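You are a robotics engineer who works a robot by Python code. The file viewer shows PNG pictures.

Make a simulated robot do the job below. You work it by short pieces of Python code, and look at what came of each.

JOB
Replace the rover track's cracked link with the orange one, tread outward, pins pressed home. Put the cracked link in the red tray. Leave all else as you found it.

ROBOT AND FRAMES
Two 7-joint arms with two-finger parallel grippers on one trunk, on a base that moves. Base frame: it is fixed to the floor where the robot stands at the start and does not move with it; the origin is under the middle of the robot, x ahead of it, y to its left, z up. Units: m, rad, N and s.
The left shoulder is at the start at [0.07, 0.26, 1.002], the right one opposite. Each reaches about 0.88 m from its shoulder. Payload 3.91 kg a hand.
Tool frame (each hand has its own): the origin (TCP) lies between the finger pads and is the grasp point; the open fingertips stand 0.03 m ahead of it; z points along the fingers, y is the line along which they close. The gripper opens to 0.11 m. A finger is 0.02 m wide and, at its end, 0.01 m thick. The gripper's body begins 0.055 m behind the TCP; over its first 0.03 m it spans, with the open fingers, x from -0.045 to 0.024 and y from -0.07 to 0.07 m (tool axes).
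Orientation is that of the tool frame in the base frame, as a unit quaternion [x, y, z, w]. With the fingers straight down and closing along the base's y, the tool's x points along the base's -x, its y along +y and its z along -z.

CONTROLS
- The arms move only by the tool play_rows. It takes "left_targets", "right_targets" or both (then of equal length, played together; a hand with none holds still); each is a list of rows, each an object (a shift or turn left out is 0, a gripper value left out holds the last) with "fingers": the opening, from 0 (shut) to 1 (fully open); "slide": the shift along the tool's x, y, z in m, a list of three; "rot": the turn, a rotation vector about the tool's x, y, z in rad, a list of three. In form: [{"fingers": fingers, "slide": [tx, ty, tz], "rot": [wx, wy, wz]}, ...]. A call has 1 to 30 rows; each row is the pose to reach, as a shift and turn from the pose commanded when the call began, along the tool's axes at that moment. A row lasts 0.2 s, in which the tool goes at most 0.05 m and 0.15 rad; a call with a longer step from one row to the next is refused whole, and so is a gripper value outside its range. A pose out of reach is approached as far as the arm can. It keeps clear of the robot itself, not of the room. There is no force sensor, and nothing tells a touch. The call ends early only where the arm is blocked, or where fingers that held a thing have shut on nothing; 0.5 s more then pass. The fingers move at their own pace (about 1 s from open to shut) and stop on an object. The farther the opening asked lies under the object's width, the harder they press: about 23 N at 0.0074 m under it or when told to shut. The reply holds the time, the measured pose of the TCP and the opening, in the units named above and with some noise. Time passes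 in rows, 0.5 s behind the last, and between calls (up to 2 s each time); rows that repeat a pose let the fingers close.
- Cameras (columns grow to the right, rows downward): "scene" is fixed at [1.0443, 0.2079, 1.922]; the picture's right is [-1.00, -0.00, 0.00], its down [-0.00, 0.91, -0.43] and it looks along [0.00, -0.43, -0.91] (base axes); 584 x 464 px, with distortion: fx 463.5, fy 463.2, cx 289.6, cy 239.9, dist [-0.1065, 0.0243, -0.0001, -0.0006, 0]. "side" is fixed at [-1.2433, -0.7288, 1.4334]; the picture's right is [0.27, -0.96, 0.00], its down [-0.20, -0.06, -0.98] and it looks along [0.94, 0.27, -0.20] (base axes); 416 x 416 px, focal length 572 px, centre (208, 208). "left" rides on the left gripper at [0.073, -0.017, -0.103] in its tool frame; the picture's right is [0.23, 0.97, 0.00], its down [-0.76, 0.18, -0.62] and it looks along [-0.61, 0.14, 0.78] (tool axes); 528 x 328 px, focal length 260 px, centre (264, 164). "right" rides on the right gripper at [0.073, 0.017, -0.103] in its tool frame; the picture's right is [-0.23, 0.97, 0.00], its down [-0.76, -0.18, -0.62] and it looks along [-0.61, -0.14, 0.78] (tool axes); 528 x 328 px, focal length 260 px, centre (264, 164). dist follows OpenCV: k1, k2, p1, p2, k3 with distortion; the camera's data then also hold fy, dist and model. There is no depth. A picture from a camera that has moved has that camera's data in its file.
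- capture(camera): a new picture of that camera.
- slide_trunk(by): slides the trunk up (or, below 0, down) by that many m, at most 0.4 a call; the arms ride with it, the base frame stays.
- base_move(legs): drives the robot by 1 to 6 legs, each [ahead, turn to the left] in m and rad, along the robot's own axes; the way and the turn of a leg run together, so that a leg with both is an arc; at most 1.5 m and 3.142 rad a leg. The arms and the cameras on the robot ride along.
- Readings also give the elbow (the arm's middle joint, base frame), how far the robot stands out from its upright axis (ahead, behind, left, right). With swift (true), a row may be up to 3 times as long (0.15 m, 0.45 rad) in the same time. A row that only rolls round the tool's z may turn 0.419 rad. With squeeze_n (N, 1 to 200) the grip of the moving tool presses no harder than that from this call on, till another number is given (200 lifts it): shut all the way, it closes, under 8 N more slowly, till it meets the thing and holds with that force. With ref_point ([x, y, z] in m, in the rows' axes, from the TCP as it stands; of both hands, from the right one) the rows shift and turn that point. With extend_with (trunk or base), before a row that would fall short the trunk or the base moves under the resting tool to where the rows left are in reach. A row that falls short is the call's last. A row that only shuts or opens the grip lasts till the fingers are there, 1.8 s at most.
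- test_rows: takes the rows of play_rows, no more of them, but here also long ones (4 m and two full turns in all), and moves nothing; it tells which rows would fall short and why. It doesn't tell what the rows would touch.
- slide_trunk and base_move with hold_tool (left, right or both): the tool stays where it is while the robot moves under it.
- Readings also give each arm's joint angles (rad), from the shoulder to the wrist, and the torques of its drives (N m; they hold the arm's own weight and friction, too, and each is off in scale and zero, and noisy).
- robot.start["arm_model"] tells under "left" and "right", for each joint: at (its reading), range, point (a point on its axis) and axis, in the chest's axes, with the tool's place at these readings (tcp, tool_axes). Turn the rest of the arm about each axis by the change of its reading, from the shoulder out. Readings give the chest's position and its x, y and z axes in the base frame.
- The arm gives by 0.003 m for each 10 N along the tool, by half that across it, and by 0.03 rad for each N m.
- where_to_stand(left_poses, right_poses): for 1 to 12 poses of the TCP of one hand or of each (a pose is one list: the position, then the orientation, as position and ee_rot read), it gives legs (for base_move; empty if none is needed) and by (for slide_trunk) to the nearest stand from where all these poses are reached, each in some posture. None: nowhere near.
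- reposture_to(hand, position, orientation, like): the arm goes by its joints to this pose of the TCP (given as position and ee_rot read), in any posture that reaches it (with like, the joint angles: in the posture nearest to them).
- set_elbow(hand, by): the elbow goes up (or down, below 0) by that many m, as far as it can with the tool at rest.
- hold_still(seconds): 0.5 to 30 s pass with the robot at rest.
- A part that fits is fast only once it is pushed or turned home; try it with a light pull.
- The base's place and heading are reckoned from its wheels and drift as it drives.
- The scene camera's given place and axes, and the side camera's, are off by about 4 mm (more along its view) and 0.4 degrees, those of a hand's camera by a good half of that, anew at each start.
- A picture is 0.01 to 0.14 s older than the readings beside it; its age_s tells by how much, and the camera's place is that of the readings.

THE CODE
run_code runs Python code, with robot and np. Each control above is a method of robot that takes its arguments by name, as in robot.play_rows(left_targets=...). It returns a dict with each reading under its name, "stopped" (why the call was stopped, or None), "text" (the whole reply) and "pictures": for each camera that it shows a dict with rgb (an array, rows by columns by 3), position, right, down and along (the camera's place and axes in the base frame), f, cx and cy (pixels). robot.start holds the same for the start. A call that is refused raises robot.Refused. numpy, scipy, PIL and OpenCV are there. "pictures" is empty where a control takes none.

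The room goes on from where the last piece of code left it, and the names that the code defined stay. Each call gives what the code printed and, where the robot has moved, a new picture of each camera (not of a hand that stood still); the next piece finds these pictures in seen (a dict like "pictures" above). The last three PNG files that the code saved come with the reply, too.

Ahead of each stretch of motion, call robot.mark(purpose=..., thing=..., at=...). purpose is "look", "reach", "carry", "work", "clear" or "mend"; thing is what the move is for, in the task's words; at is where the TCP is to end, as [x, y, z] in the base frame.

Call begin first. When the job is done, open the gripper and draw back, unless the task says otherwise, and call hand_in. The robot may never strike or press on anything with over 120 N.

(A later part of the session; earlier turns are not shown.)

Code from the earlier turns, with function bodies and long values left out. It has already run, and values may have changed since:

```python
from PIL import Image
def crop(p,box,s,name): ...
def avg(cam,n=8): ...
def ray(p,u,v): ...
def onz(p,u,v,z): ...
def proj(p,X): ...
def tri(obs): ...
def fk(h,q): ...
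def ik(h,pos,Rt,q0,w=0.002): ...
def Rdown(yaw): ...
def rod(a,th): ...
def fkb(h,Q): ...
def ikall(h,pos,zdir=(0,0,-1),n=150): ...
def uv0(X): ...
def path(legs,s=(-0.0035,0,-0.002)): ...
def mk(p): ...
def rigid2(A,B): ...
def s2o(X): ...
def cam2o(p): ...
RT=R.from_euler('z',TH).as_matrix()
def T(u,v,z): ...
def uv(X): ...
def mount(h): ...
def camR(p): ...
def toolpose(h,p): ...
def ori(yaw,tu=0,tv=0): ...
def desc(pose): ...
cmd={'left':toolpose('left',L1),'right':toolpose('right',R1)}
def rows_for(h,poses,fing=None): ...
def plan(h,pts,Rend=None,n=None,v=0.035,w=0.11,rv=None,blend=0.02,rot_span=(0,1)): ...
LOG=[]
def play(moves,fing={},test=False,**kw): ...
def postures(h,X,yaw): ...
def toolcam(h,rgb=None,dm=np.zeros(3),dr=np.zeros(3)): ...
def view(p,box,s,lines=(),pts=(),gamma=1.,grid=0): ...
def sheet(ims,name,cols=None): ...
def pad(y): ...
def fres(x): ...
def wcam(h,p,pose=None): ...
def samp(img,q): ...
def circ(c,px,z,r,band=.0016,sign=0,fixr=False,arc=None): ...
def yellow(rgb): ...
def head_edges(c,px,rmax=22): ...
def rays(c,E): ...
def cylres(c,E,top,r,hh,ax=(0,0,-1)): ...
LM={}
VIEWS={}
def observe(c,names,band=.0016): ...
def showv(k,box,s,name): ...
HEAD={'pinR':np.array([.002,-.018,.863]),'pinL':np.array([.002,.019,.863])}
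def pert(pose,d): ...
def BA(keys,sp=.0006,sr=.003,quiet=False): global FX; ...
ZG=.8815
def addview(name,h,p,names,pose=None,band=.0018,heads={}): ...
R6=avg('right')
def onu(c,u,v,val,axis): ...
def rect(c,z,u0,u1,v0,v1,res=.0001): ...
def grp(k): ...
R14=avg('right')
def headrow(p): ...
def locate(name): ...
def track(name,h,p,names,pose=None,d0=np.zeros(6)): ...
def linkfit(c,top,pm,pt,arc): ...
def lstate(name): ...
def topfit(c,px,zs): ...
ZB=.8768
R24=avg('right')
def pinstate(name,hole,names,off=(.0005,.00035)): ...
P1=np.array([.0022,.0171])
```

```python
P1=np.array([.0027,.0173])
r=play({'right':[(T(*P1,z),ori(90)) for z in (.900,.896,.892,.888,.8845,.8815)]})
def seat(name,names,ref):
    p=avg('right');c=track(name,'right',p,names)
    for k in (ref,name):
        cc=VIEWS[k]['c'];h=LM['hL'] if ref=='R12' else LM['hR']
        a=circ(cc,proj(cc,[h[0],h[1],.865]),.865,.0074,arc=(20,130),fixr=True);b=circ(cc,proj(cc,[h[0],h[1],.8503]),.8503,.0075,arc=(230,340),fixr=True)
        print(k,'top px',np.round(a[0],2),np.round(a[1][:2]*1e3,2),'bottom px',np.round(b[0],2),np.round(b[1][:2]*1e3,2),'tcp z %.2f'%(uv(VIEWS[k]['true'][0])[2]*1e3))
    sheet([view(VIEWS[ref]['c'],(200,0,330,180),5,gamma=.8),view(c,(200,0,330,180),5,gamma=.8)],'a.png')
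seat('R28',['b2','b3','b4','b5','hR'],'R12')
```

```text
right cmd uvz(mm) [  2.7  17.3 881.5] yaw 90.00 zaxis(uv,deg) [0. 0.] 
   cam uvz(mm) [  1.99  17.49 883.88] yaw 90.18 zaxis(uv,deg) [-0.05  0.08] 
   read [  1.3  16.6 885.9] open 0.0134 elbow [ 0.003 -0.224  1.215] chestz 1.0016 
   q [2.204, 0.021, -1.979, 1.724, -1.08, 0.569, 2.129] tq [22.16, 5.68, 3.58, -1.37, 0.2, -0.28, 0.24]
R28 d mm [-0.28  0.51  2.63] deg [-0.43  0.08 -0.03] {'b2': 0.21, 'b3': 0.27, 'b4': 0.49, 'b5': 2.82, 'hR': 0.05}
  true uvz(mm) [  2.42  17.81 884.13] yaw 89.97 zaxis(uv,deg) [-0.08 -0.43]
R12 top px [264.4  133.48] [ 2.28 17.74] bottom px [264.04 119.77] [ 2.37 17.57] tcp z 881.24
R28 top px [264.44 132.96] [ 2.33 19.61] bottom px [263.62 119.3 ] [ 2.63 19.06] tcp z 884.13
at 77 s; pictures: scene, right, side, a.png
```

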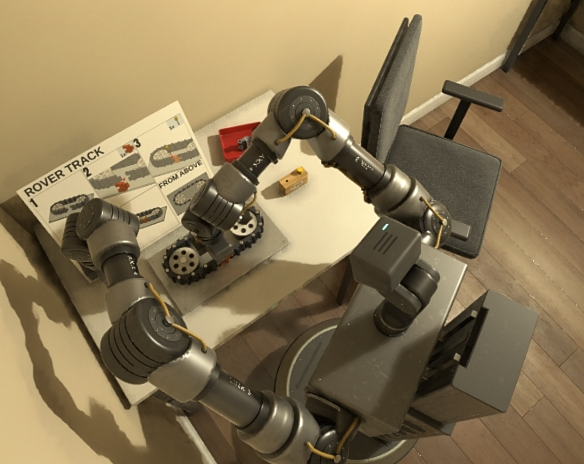

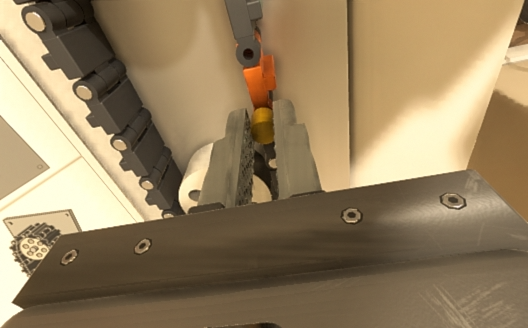

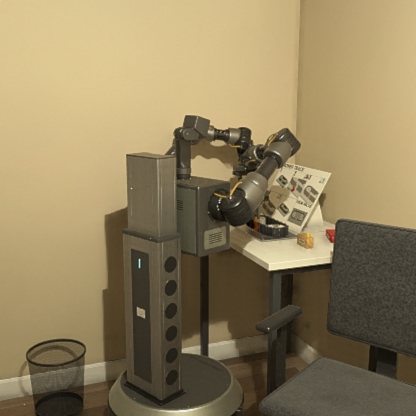

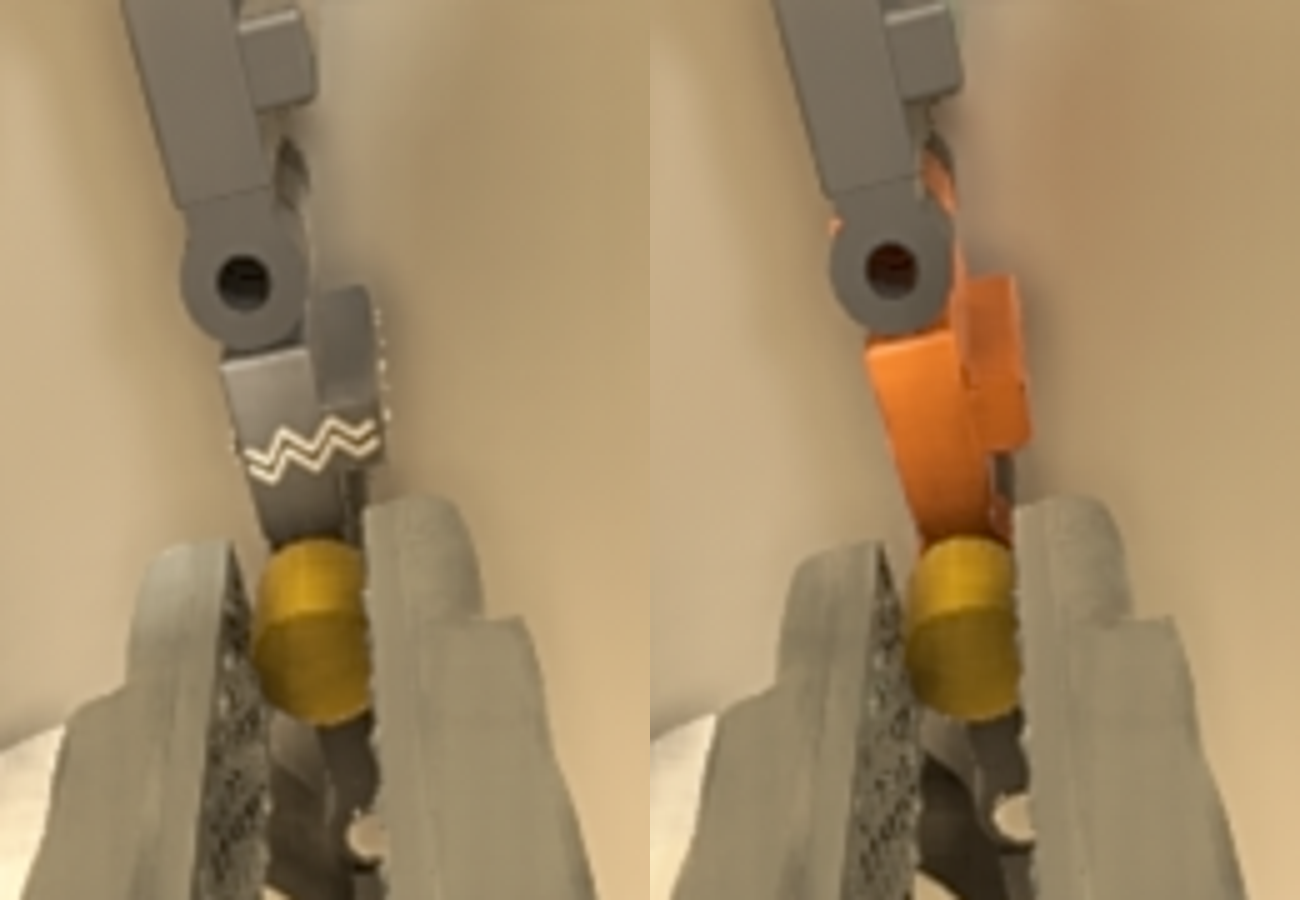

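```python
r=play({'right':[(T(*P1,z),ori(90)) for z in (.880,.8785,.877)]})
def seat(name,names,ref,dz):
    p=avg('right');c=track(name,'right',p,names,d0=[0,0,dz,0,0,0])
    for k in (ref,name):
        cc=VIEWS[k]['c'];h=LM['hL'] if ref=='R12' else LM['hR']
        a=circ(cc,proj(cc,[h[0],h[1],.865]),.865,.0074,arc=(20,130),fixr=True);b=circ(cc,proj(cc,[h[0],h[1],.8503]),.8503,.0075,arc=(230,340),fixr=True)
        print(k,'top px',np.round(a[0],2),np.round(a[1][:2]*1e3,2),'bottom px',np.round(b[0],2),np.round(b[1][:2]*1e3,2),'tcp z %.2f'%(uv(VIEWS[k]['true'][0])[2]*1e3))
    sheet([view(VIEWS[ref]['c'],(200,0,330,180),5,gamma=.8),view(c,(200,0,330,180),5,gamma=.8)],'a.png')
def lag(): return (uv(r['right_position'])[2]-.0006+uv(LOG[-1][2][0])[2]+.0006)/2-uv(cmd['right'][0])[2]
seat('R29',['b2','b3','b4','b5','hR'],'R12',lag())
```

```text
right cmd uvz(mm) [  2.7  17.3 877. ] yaw 90.00 zaxis(uv,deg) [0. 0.] 
   cam uvz(mm) [  2.41  15.39 880.56] yaw 90.11 zaxis(uv,deg) [-0.01 -0.03] 
   read [  1.9  16.7 882.1] open 0.0134 elbow [ 0.006 -0.222  1.211] chestz 1.0012 
   q [2.197, 0.021, -1.981, 1.728, -1.079, 0.56, 2.131] tq [19.93, 4.86, 3.57, -0.77, 0.22, -0.33, 0.1]
R29 d mm [-0.32  0.24  3.98] deg [-0.02  0.04 -0.06] {'b2': 0.19, 'b3': 0.07, 'b4': 0.13, 'b5': 0.16, 'hR': 0.04}
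  true uvz(mm) [  2.38  17.54 880.98] yaw 89.94 zaxis(uv,deg) [-0.04 -0.02]
R12 top px [264.4  133.48] [ 2.28 17.74] bottom px [264.04 119.77] [ 2.37 17.57] tcp z 881.24
R29 top px [264.43 132.67] [ 1.86 17.41] bottom px [263.79 119.58] [ 2.19 17.55] tcp z 880.98
at 78 s; pictures: scene, right, side, a.png
```

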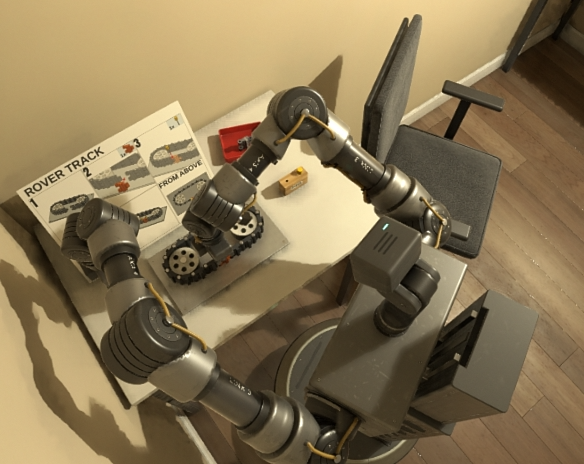

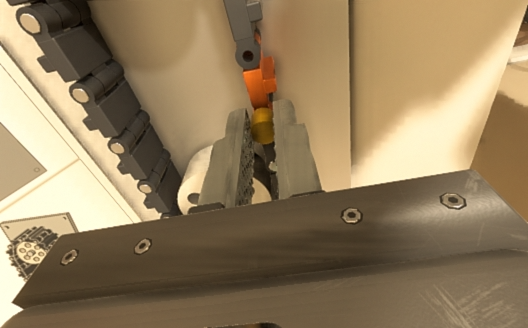

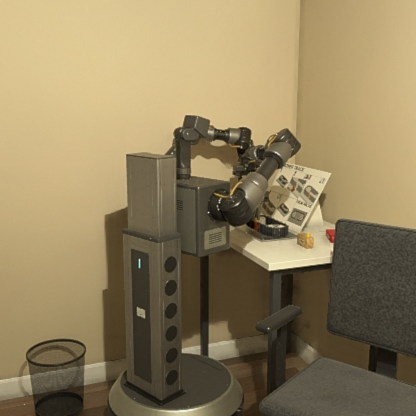

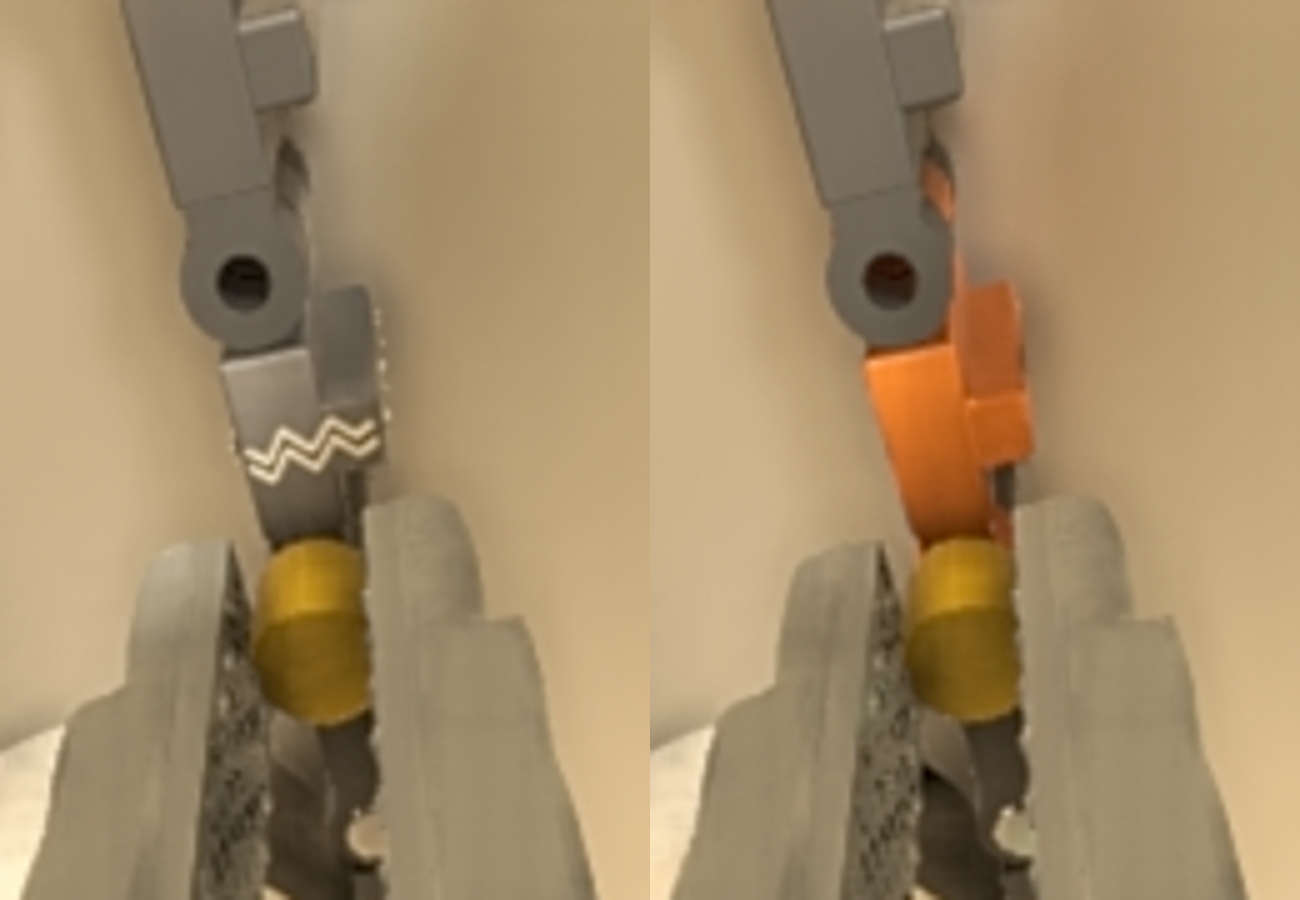

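```python
r=play({'right':[(T(*P1,z),ori(90)) for z in (.876,.875)]})
seat('R30',['b2','b3','b4','b5','hR'],'R12',lag())
r=play({'right':[(T(*P1,z),ori(90)) for z in (.878,.8808,.8822)]})
seat('R31',['b2','b3','b4','b5','hR'],'R12',lag())
```

```text
right cmd uvz(mm) [  2.7  17.3 875. ] yaw 90.00 zaxis(uv,deg) [0. 0.] 
   cam uvz(mm) [  2.5   17.77 881.06] yaw 90.13 zaxis(uv,deg) [0.08 0.19] 
   read [  1.9  16.7 882.1] open 0.0134 elbow [ 0.006 -0.222  1.211] chestz 1.0012 
   q [2.196, 0.021, -1.981, 1.728, -1.079, 0.557, 2.131] tq [16.89, 4.0, 2.78, -0.14, 0.39, -0.24, 0.19]
R30 d mm [-0.35  0.16  6.05] deg [ 0.08 -0.02 -0.08] {'b2': 0.06, 'b3': 0.13, 'b4': 0.04, 'b5': 0.16, 'hR': 0.01}
  true uvz(mm) [  2.35  17.46 881.05] yaw 89.92 zaxis(uv,deg) [0.02 0.08]
R12 top px [264.4  133.48] [ 2.28 17.74] bottom px [264.04 119.77] [ 2.37 17.57] tcp z 881.24
R30 top px [264.56 132.7 ] [ 1.79 17.44] bottom px [263.79 119.57] [ 2.2  17.57] tcp z 881.05
right cmd uvz(mm) [  2.7  17.3 882.2] yaw 90.00 zaxis(uv,deg) [0. 0.] 
   cam uvz(mm) [  2.83  16.69 880.68] yaw 90.20 zaxis(uv,deg) [-0.13  0.01] 
   read [  2.1  16.7 882.1] open 0.0134 elbow [ 0.006 -0.222  1.211] chestz 1.0012 
   q [2.197, 0.021, -1.979, 1.728, -1.082, 0.562, 2.129] tq [26.77, 7.77, 4.61, -2.39, -0.16, -0.05, 0.11]
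R31 d mm [-0.14  0.3  -1.26] deg [-0.03  0.12 -0.05] {'b2': 0.25, 'b3': 0.12, 'b4': 0.22, 'b5': 0.12, 'hR': 0.06}
  true uvz(mm) [  2.56  17.6  880.94] yaw 89.95 zaxis(uv,deg) [-0.12 -0.03]
R12 top px [264.4  133.48] [ 2.28 17.74] bottom px [264.04 119.77] [ 2.37 17.57] tcp z 881.24
R31 top px [264.43 132.64] [ 2.01 17.43] bottom px [263.75 119.58] [ 2.35 17.59] tcp z 880.94
at 79 s; pictures: scene, side, a.png
```

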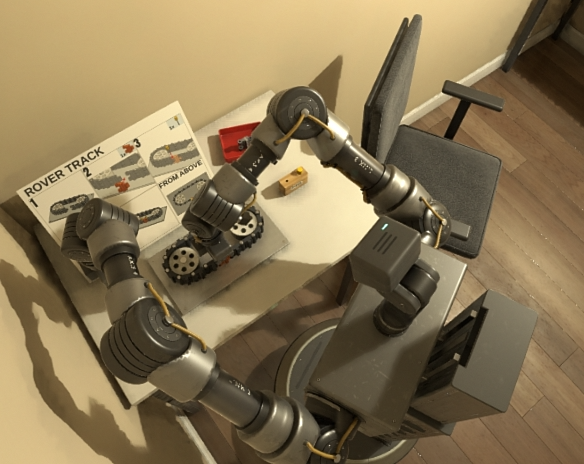

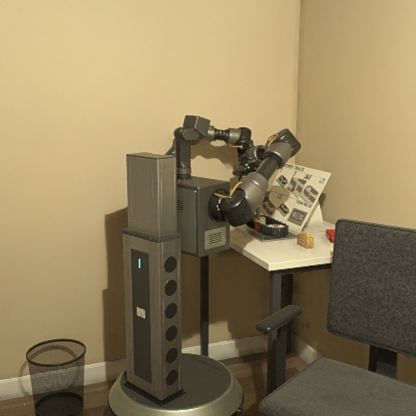

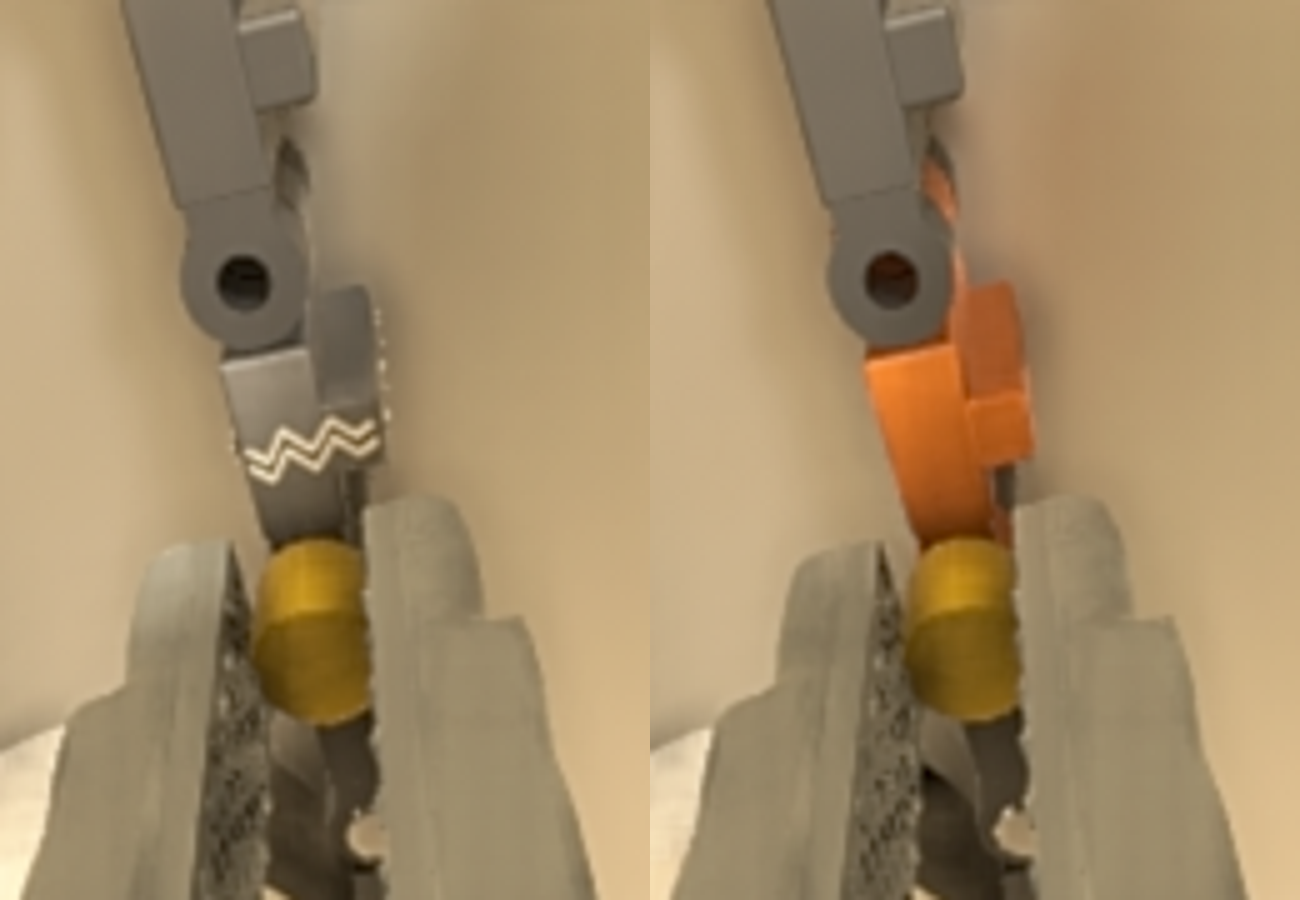

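```python
robot.mark(purpose='clear',thing='first pin',at=list(T(*P1,.908)))
r=play({'right':[cmd['right']]+[(T(*P1,z),ori(90)) for z in (.892,.908)]},{'right':.28})
R32=avg('right');c=track('R32','right',R32,['b2','b3','b4','b5','hR','rivL','lc'])
topfit(c,proj(c,HEAD['pinL']),(.865,))
sheet([Image.fromarray(rect(VIEWS[k]['c'],.8496,-.018,.022,-.04,.06)) for k in('R11','R32')],'b.png')
G2=np.array([.0802,-.3034])
robot.mark(purpose='reach',thing='second pin for the orange link',at=list(T(*G2,ZB)))
r=play({'right':plan('right',[T(.04,-.14,.928),T(*G2,.908)],n=11,blend=.14)})
R33=avg('right');r33=wcam('right',R33,cmd['right'])
topfit(r33,proj(r33,[.0807,-.303,.86]),(.858,.86,.862))
view(R33,(200,0,330,200),5).save('a.png')
```

```text
right cmd uvz(mm) [  2.7  17.3 908. ] yaw 90.00 zaxis(uv,deg) [0. 0.] 
   cam uvz(mm) [  4.73  16.62 908.58] yaw 90.22 zaxis(uv,deg) [-0.17  0.02] 
   read [  3.5  18.  909.8] open 0.0306 elbow [-0.005 -0.227  1.231] chestz 1.0015 
   q [2.243, 0.024, -1.96, 1.696, -1.112, 0.625, 2.098] tq [25.28, 7.5, 4.07, -2.34, -0.27, -0.03, 0.15]
R32 d mm [0.63 0.47 1.21] deg [ 0.08  0.19 -0.  ] {'b2': 0.17, 'b3': 0.16, 'b4': 0.19, 'b5': 0.17, 'hR': 0.09, 'rivL': 0.24, 'lc': 0.05}
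  true uvz(mm) [  3.33  17.77 909.21] yaw 90.00 zaxis(uv,deg) [-0.19  0.08]
z 0.8650 top [ 2.08 17.8 ] r 7.38 bottom [ 2.36 17.69]
right cmd uvz(mm) [  80.2 -303.4  908. ] yaw 90.00 zaxis(uv,deg) [0. 0.] 
   cam uvz(mm) [  79.1  -304.78  906.98] yaw 90.21 zaxis(uv,deg) [-0.29 -0.03] 
   read [  79.4 -304.6  908.6] open 0.0306 elbow [-0.    -0.535  1.204] chestz 1.001 
   q [2.48, 0.824, -2.234, 2.176, -1.29, 0.51, 1.635] tq [18.27, -6.69, 4.24, -1.29, -0.22, -0.22, 0.13]
z 0.8580 top [  81.33 -301.65] r 7.58 bottom [  81.28 -301.46]
z 0.8600 top [  81.11 -302.62] r 7.48 bottom [  81.1  -302.23]
z 0.8620 top [  80.88 -303.57] r 7.38 bottom [  80.93 -302.99]
at 83 s; pictures: scene, right, side, b.png, a.png
```

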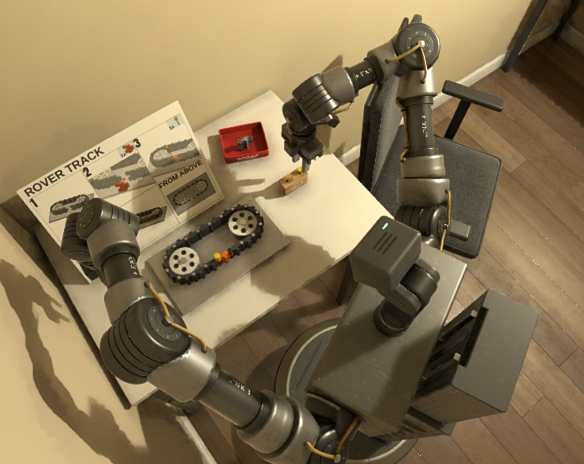

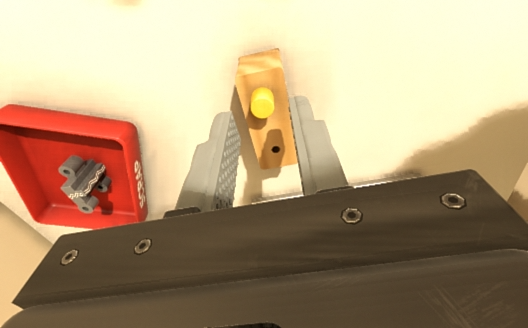

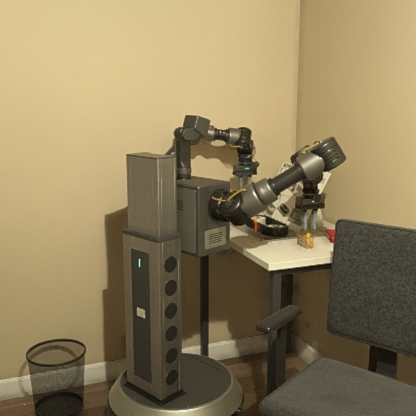

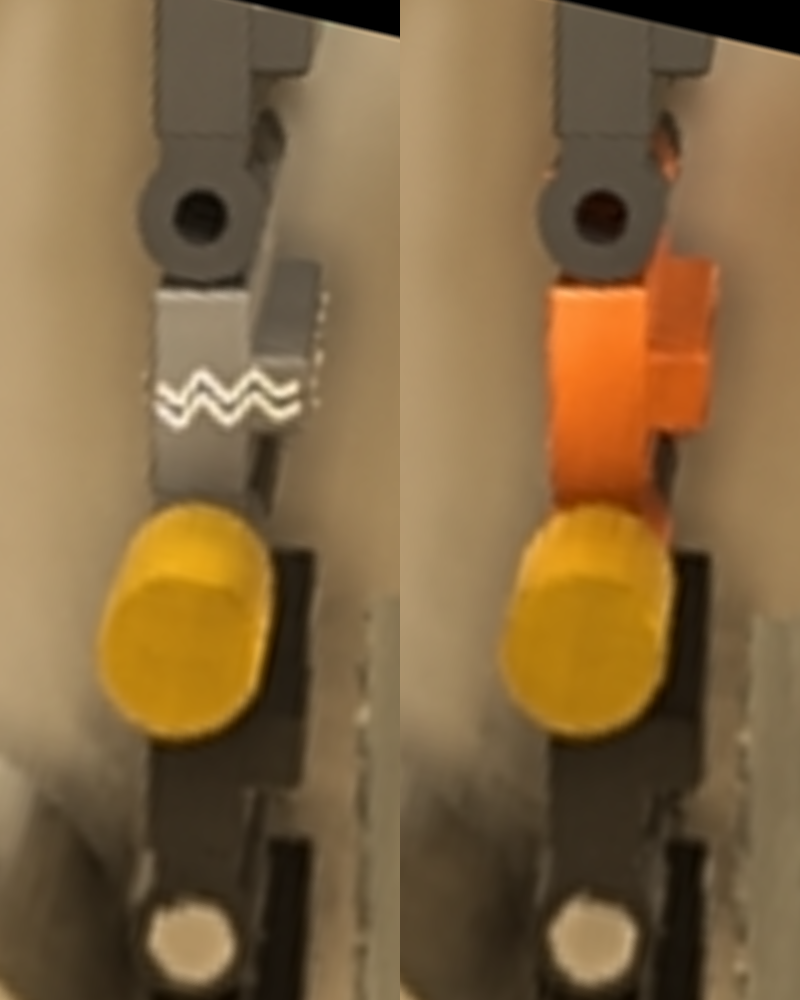

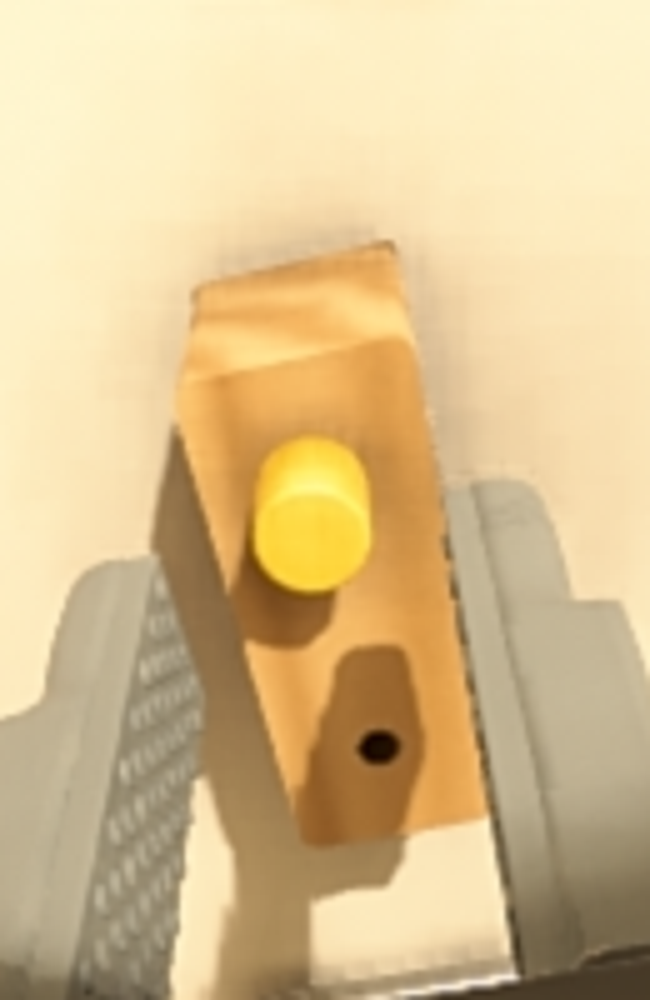

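```python
G2=np.array([.0805,-.3033])
ps=plan('right',[T(*G2,ZB)],n=3)
r=play({'right':ps+[ps[-1]]},{'right':[.28,.25,.22,0]})
R34=avg('right')
assert 0.012<r['right_opening']<0.016
robot.mark(purpose='carry',thing='second pin, to the orange link',at=list(T(.002,-.0186,ZG)))
r=play({'right':plan('right',[T(*G2,.935)],n=6)})
R35=avg('right')
sheet([view(p,(240,70,290,150),9,pts=[(262.7,91.2),(262.7,108.5),(264,145)]) for p in (R24,R34,R35)],'a.png')
for p in (R6,R14,R24,R35):
    cc=dict(VIEWS['R12']['c']);cc['rgb']=p['rgb'];h=LM['hL']
    print(circ(cc,proj(cc,[h[0],h[1],.865]),.865,.0074,arc=(20,130),fixr=True)[:2],circ(cc,proj(cc,[h[0],h[1],.8503]),.8503,.0075,arc=(230,340),fixr=True)[:2])
```

```text
right cmd uvz(mm) [  80.5 -303.3  876.8] yaw 90.00 zaxis(uv,deg) [0. 0.] 
   cam uvz(mm) [  80.34 -303.5   875.31] yaw 90.18 zaxis(uv,deg) [-0.16  0.12] 
   read [  79.7 -302.9  876.6] open 0.0135 elbow [ 0.014 -0.532  1.191] chestz 1.0011 
   q [2.405, 0.838, -2.238, 2.206, -1.257, 0.424, 1.665] tq [19.09, -6.49, 4.67, -0.77, -0.17, 0.03, 0.09]
right cmd uvz(mm) [  80.5 -303.3  935. ] yaw 90.00 zaxis(uv,deg) [0. 0.] 
   cam uvz(mm) [  79.59 -303.07  935.5 ] yaw 90.24 zaxis(uv,deg) [-0.16  0.11] 
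   read [  79.8 -302.2  935. ] open 0.0135 elbow [-0.01  -0.536  1.218] chestz 1.001 
   q [2.531, 0.81, -2.217, 2.143, -1.33, 0.579, 1.607] tq [17.67, -7.06, 4.99, -1.91, -0.23, -0.11, 0.13]
(array([264.7807, 133.4184]), array([0.0021, 0.0178, 0.865 ])) (array([264.291 , 120.6391]), array([0.0024, 0.0182, 0.8503]))
(array([263.6171, 132.8749]), array([0.0026, 0.0173, 0.865 ])) (array([264.214 , 119.7423]), array([0.0023, 0.0176, 0.8503]))
(array([263.4956, 132.4257]), array([0.0026, 0.017 , 0.865 ])) (array([263.9317, 119.265 ]), array([0.0024, 0.0172, 0.8503]))
(array([262.7647, 132.1714]), array([0.0029, 0.0167, 0.865 ])) (array([263.45  , 118.7573]), array([0.0026, 0.0168, 0.8503]))
at 86 s; pictures: scene, right, side, a.png
```

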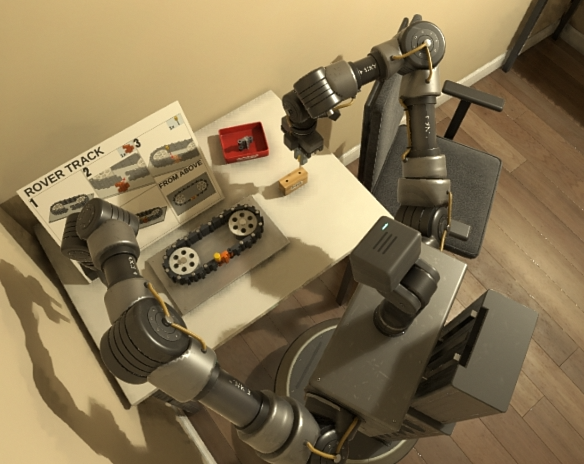

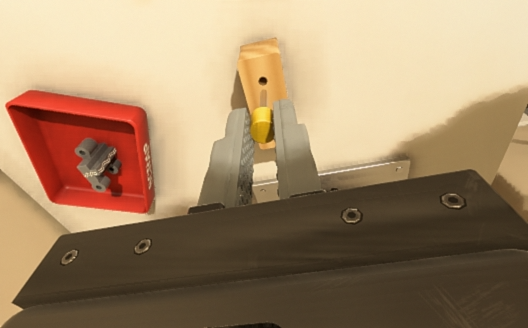

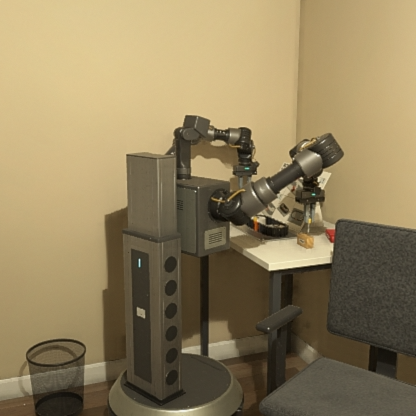

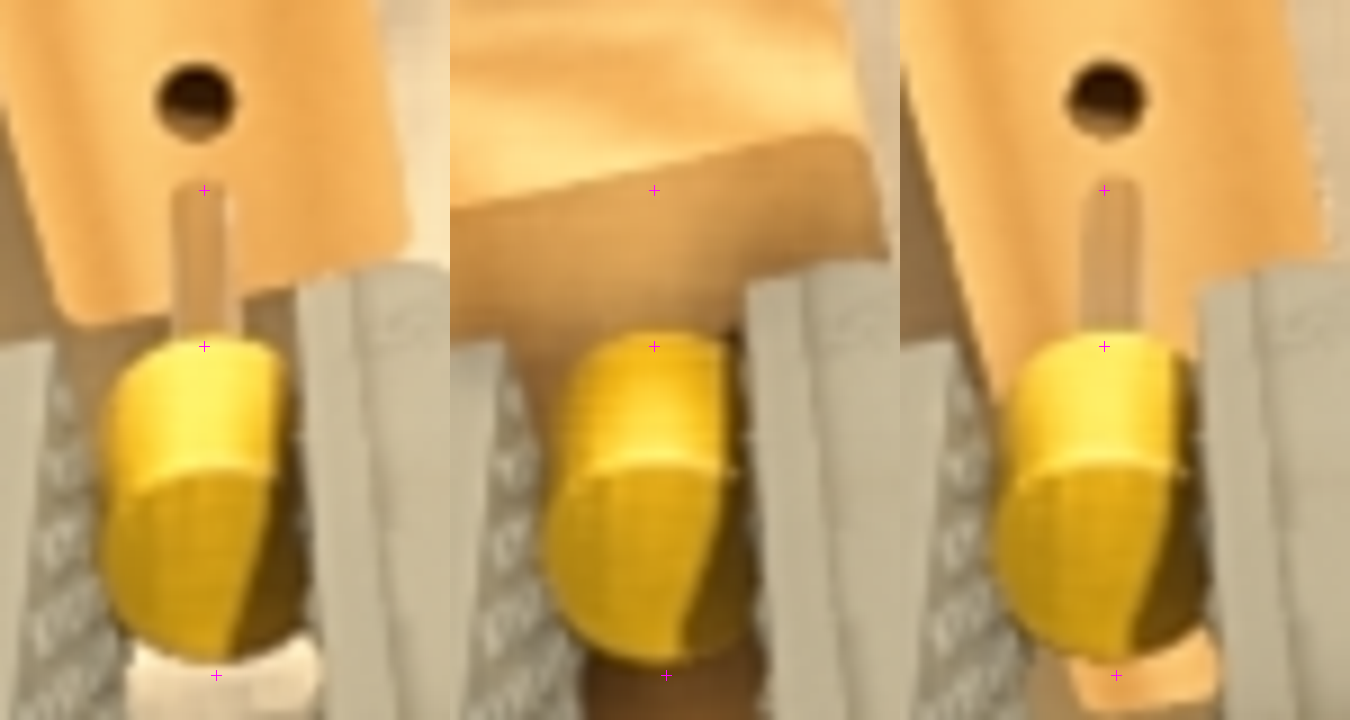

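```python
P2=np.array([.0025,-.0184])
r=play({'right':plan('right',[T(*P2,.947),T(*P2,.9258)],n=13,blend=.03)})
c=pinstate('R36','hR',['b1','b2','b3','b4','wa','wb','rivR'],off=(-.0002,0))
```

```text
right cmd uvz(mm) [  2.5 -18.4 925.8] yaw 90.00 zaxis(uv,deg) [0. 0.] 
   cam uvz(mm) [  2.98 -17.97 925.81] yaw 90.23 zaxis(uv,deg) [-0.24  0.14] 
   read [  2.6 -17.2 926.6] open 0.0135 elbow [ 0.001 -0.263  1.243] chestz 1.0025 
   q [2.288, 0.117, -1.943, 1.808, -1.121, 0.628, 2.115] tq [24.51, 6.34, 3.7, -1.92, -0.08, -0.18, 0.14]
R36 d mm [0.24 1.16 0.06] deg [ 0.08 -0.   -0.03] {'b1': 0.12, 'b2': 0.09, 'b3': 0.13, 'b4': 0.06, 'wa': 0.07, 'wb': 0.09, 'rivR': 0.13}
  true uvz(mm) [  2.74 -17.24 925.86] yaw 89.97 zaxis(uv,deg) [0.   0.08]
axis at link top [  2.54 -17.13 849.6 ] tip z 853.9 hole seen [  1.99 -18.36 849.6 ] map [  1.97 -18.27 849.57]
at 89 s; pictures: scene, right, side, a.png
```

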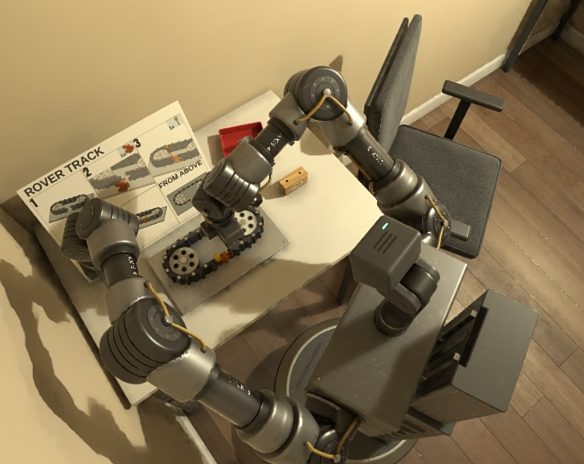

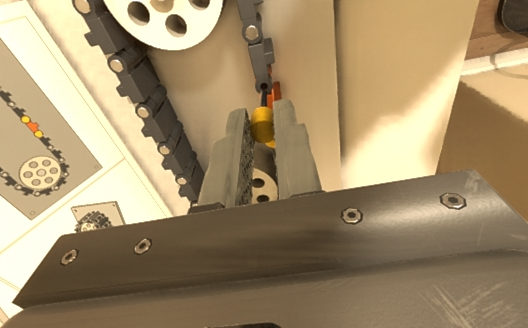

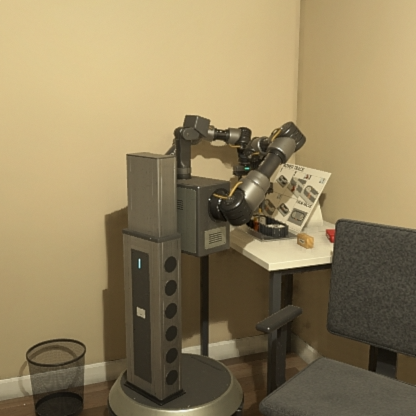

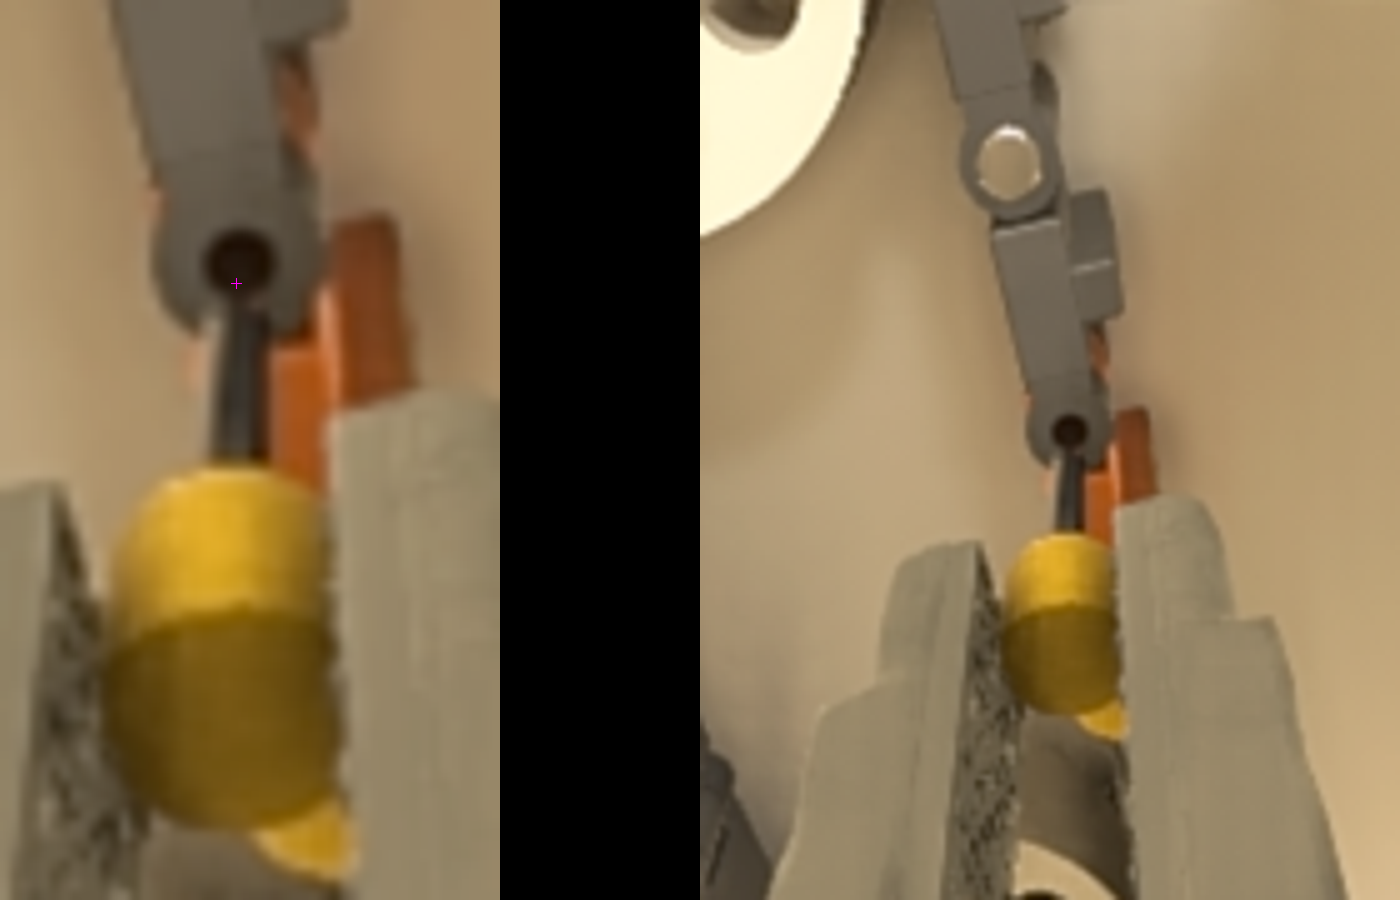

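```python
P2=np.array([.0021,-.0193])
r=play({'right':[(T(*P2,z),ori(90)) for z in (.9245,.9232)]})
c=pinstate('R37','hR',['b1','b2','b3','b4','wa','wb','rivR'],off=(-.0002,0))
```

```text
right cmd uvz(mm) [  2.1 -19.3 923.2] yaw 90.00 zaxis(uv,deg) [0. 0.] 
   cam uvz(mm) [  2.72 -19.69 924.78] yaw 90.27 zaxis(uv,deg) [-0.17  0.1 ] 
   read [  0.6 -19.8 924.2] open 0.0135 elbow [ 0.001 -0.265  1.241] chestz 1.0025 
   q [2.285, 0.12, -1.941, 1.819, -1.119, 0.621, 2.122] tq [23.8, 5.77, 3.99, -2.52, -0.17, -0.11, 0.1]
R37 d mm [-0.4   0.78  1.08] deg [ 0.01  0.03 -0.03] {'b1': 0.26, 'b2': 0.09, 'b3': 0.22, 'b4': 0.03, 'wa': 0.04, 'wb': 0.02, 'rivR': 0.1}
  true uvz(mm) [  1.7  -18.52 924.28] yaw 89.97 zaxis(uv,deg) [-0.03  0.01]
axis at link top [  1.46 -18.51 849.6 ] tip z 852.3 hole seen [  1.82 -18.32 849.6 ] map [  1.97 -18.27 849.57]
at 90 s; pictures: scene, side, a.png
```

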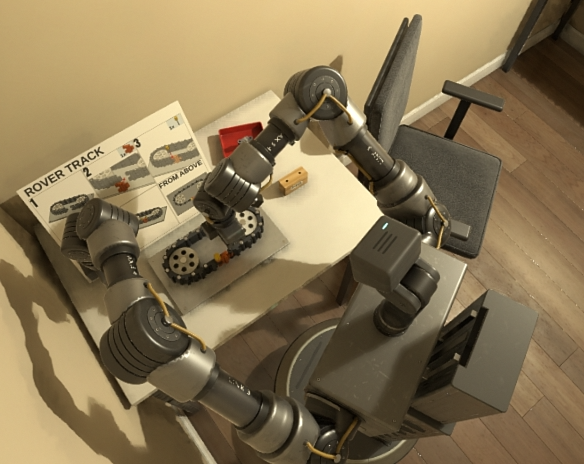

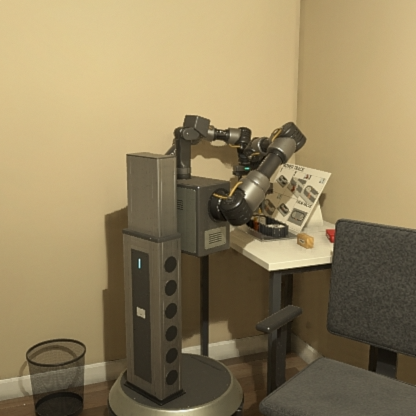

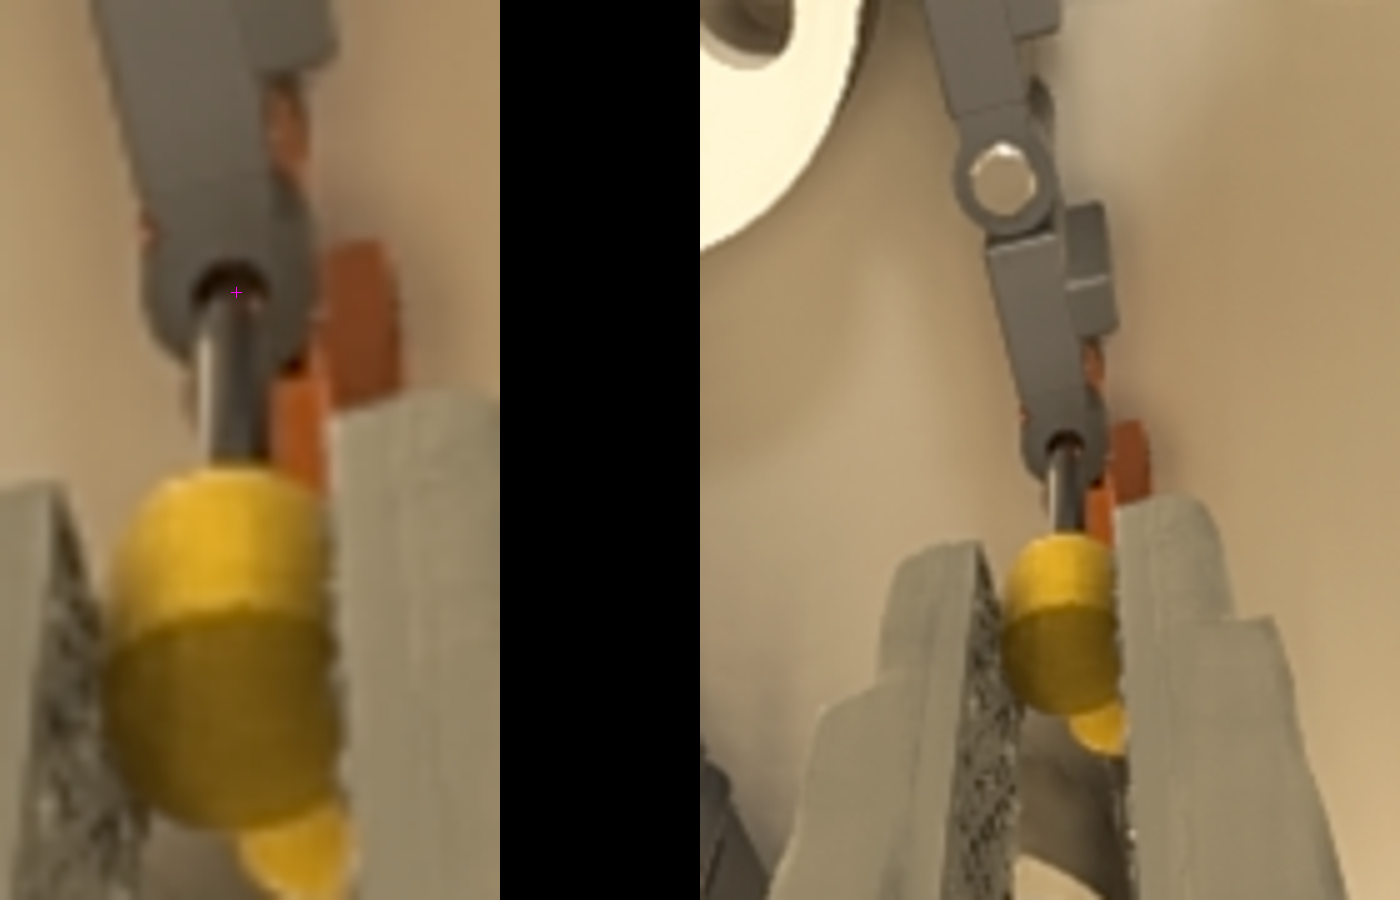

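```python
P2=np.array([.0023,-.0190])
robot.mark(purpose='work',thing='second pin, pressed home',at=list(T(*P2,.881)))
r=play({'right':[(T(*P2,z),ori(90)) for z in (.921,.919,.9165)]})
NM=['b1','b2','b3','b4','wa','wb','rivR']
c=pinstate('R38','hR',NM,off=(-.0002,0))
if VIEWS['R38']['d'][2]<.002 and lag()<.0025:
    P2=np.array([.0022,-.0188])
    r=play({'right':[(T(*P2,z),ori(90)) for z in (.9135,.9105,.9075,.9045)]})
    c=pinstate('R39','hR',NM,off=(-.0002,0))
```

```text
right cmd uvz(mm) [  2.3 -19.  916.5] yaw 90.00 zaxis(uv,deg) [0. 0.] 
   cam uvz(mm) [  3.27 -18.48 916.25] yaw 90.23 zaxis(uv,deg) [-0.18  0.08] 
   read [  2.1 -18.6 917.1] open 0.0135 elbow [ 0.006 -0.266  1.238] chestz 1.0025 
   q [2.271, 0.12, -1.943, 1.822, -1.115, 0.606, 2.126] tq [24.05, 5.94, 3.88, -1.73, -0.01, -0.14, 0.17]
R38 d mm [-0.02  0.79  0.9 ] deg [ 0.04  0.02 -0.01] {'b1': 0.16, 'b2': 0.12, 'b3': 0.08, 'b4': 0.12, 'wa': 0.04, 'wb': 0.07, 'rivR': 0.2}
  true uvz(mm) [  2.28 -18.21 917.4 ] yaw 89.99 zaxis(uv,deg) [-0.02  0.04]
axis at link top [  2.05 -18.16 849.6 ] tip z 845.4 hole seen [  2.17 -18.82 849.6 ] map [  1.97 -18.27 849.57]
right cmd uvz(mm) [  2.2 -18.8 904.5] yaw 90.00 zaxis(uv,deg) [0. 0.] 
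   cam uvz(mm) [  3.19 -17.66 904.53] yaw 90.15 zaxis(uv,deg) [-0.24  0.08] 
   read [  2.5 -18.4 906.9] open 0.0135 elbow [ 0.007 -0.261  1.234] chestz 1.0021 
   q [2.26, 0.115, -1.963, 1.838, -1.087, 0.583, 2.143] tq [23.68, 5.72, 3.95, -2.25, -0.22, -0.24, 0.17]
R39 d mm [0.09 0.75 0.7 ] deg [ 0.03 -0.05 -0.04] {'b1': 0.23, 'b2': 0.31, 'b3': 0.11, 'b4': 0.15, 'wa': 0.04, 'wb': 0.05, 'rivR': 0.2}
  true uvz(mm) [  2.29 -18.05 905.2 ] yaw 89.96 zaxis(uv,deg) [0.05 0.03]
axis at link top [  2.14 -18.03 849.6 ] tip z 833.2 hole seen [  0.99 -18.35 849.6 ] map [  1.97 -18.27 849.57]
at 92 s; pictures: scene, right, side, a.png
```

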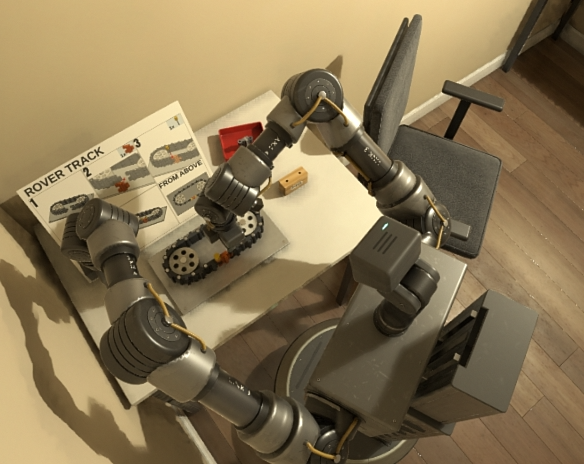

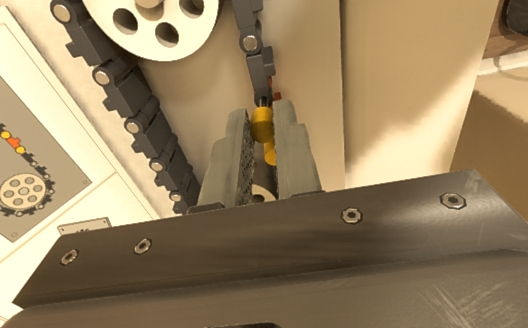

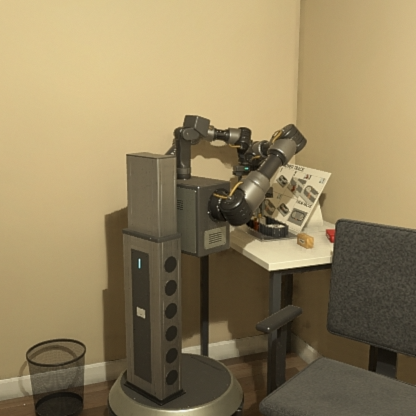

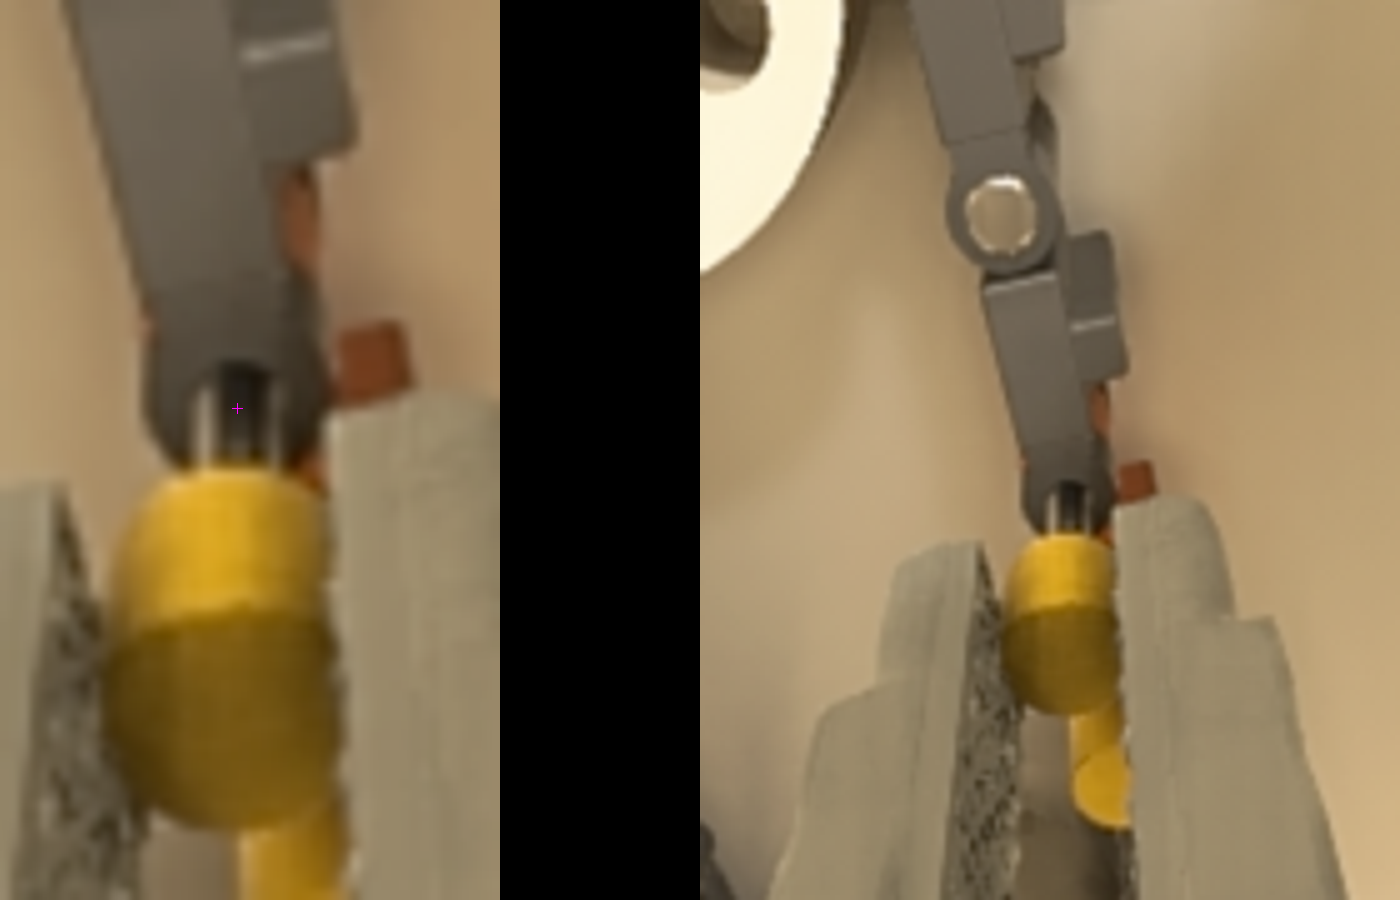

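```python
P2=np.array([.0019,-.0189])
r=play({'right':[(T(*P2,z),ori(90)) for z in (.9005,.8965,.8925,.8885,.8845,.8815,.879,.877,.875)]})
seat('R40',NM,'R4',lag())
```

```text
right cmd uvz(mm) [  1.9 -18.9 875. ] yaw 90.00 zaxis(uv,deg) [0. 0.] 
   cam uvz(mm) [  2.74 -19.31 878.22] yaw 90.14 zaxis(uv,deg) [0.04 0.24] 
   read [  1.8 -18.1 880. ] open 0.0135 elbow [ 0.017 -0.254  1.218] chestz 1.0023 
   q [2.208, 0.113, -1.97, 1.862, -1.075, 0.511, 2.166] tq [18.26, 3.39, 2.65, -0.37, -0.16, 0.42, 0.15]
R40 d mm [0.16 1.01 5.11] deg [ 0.21 -0.07 -0.12] {'b1': 0.22, 'b2': 0.15, 'b3': 0.16, 'b4': 0.11, 'wa': 0.04, 'wb': 0.04, 'rivR': 0.07}
  true uvz(mm) [  2.06 -17.89 880.11] yaw 89.88 zaxis(uv,deg) [0.07 0.21]
R4 top px [264.94 134.17] [  0.94 -18.24] bottom px [264.2  120.69] [  1.27 -18.35] tcp z 881.27
R40 top px [263.89 132.22] [  1.67 -18.82] bottom px [263.53 118.79] [  1.86 -18.75] tcp z 880.11
at 94 s; pictures: scene, right, side, a.png
```

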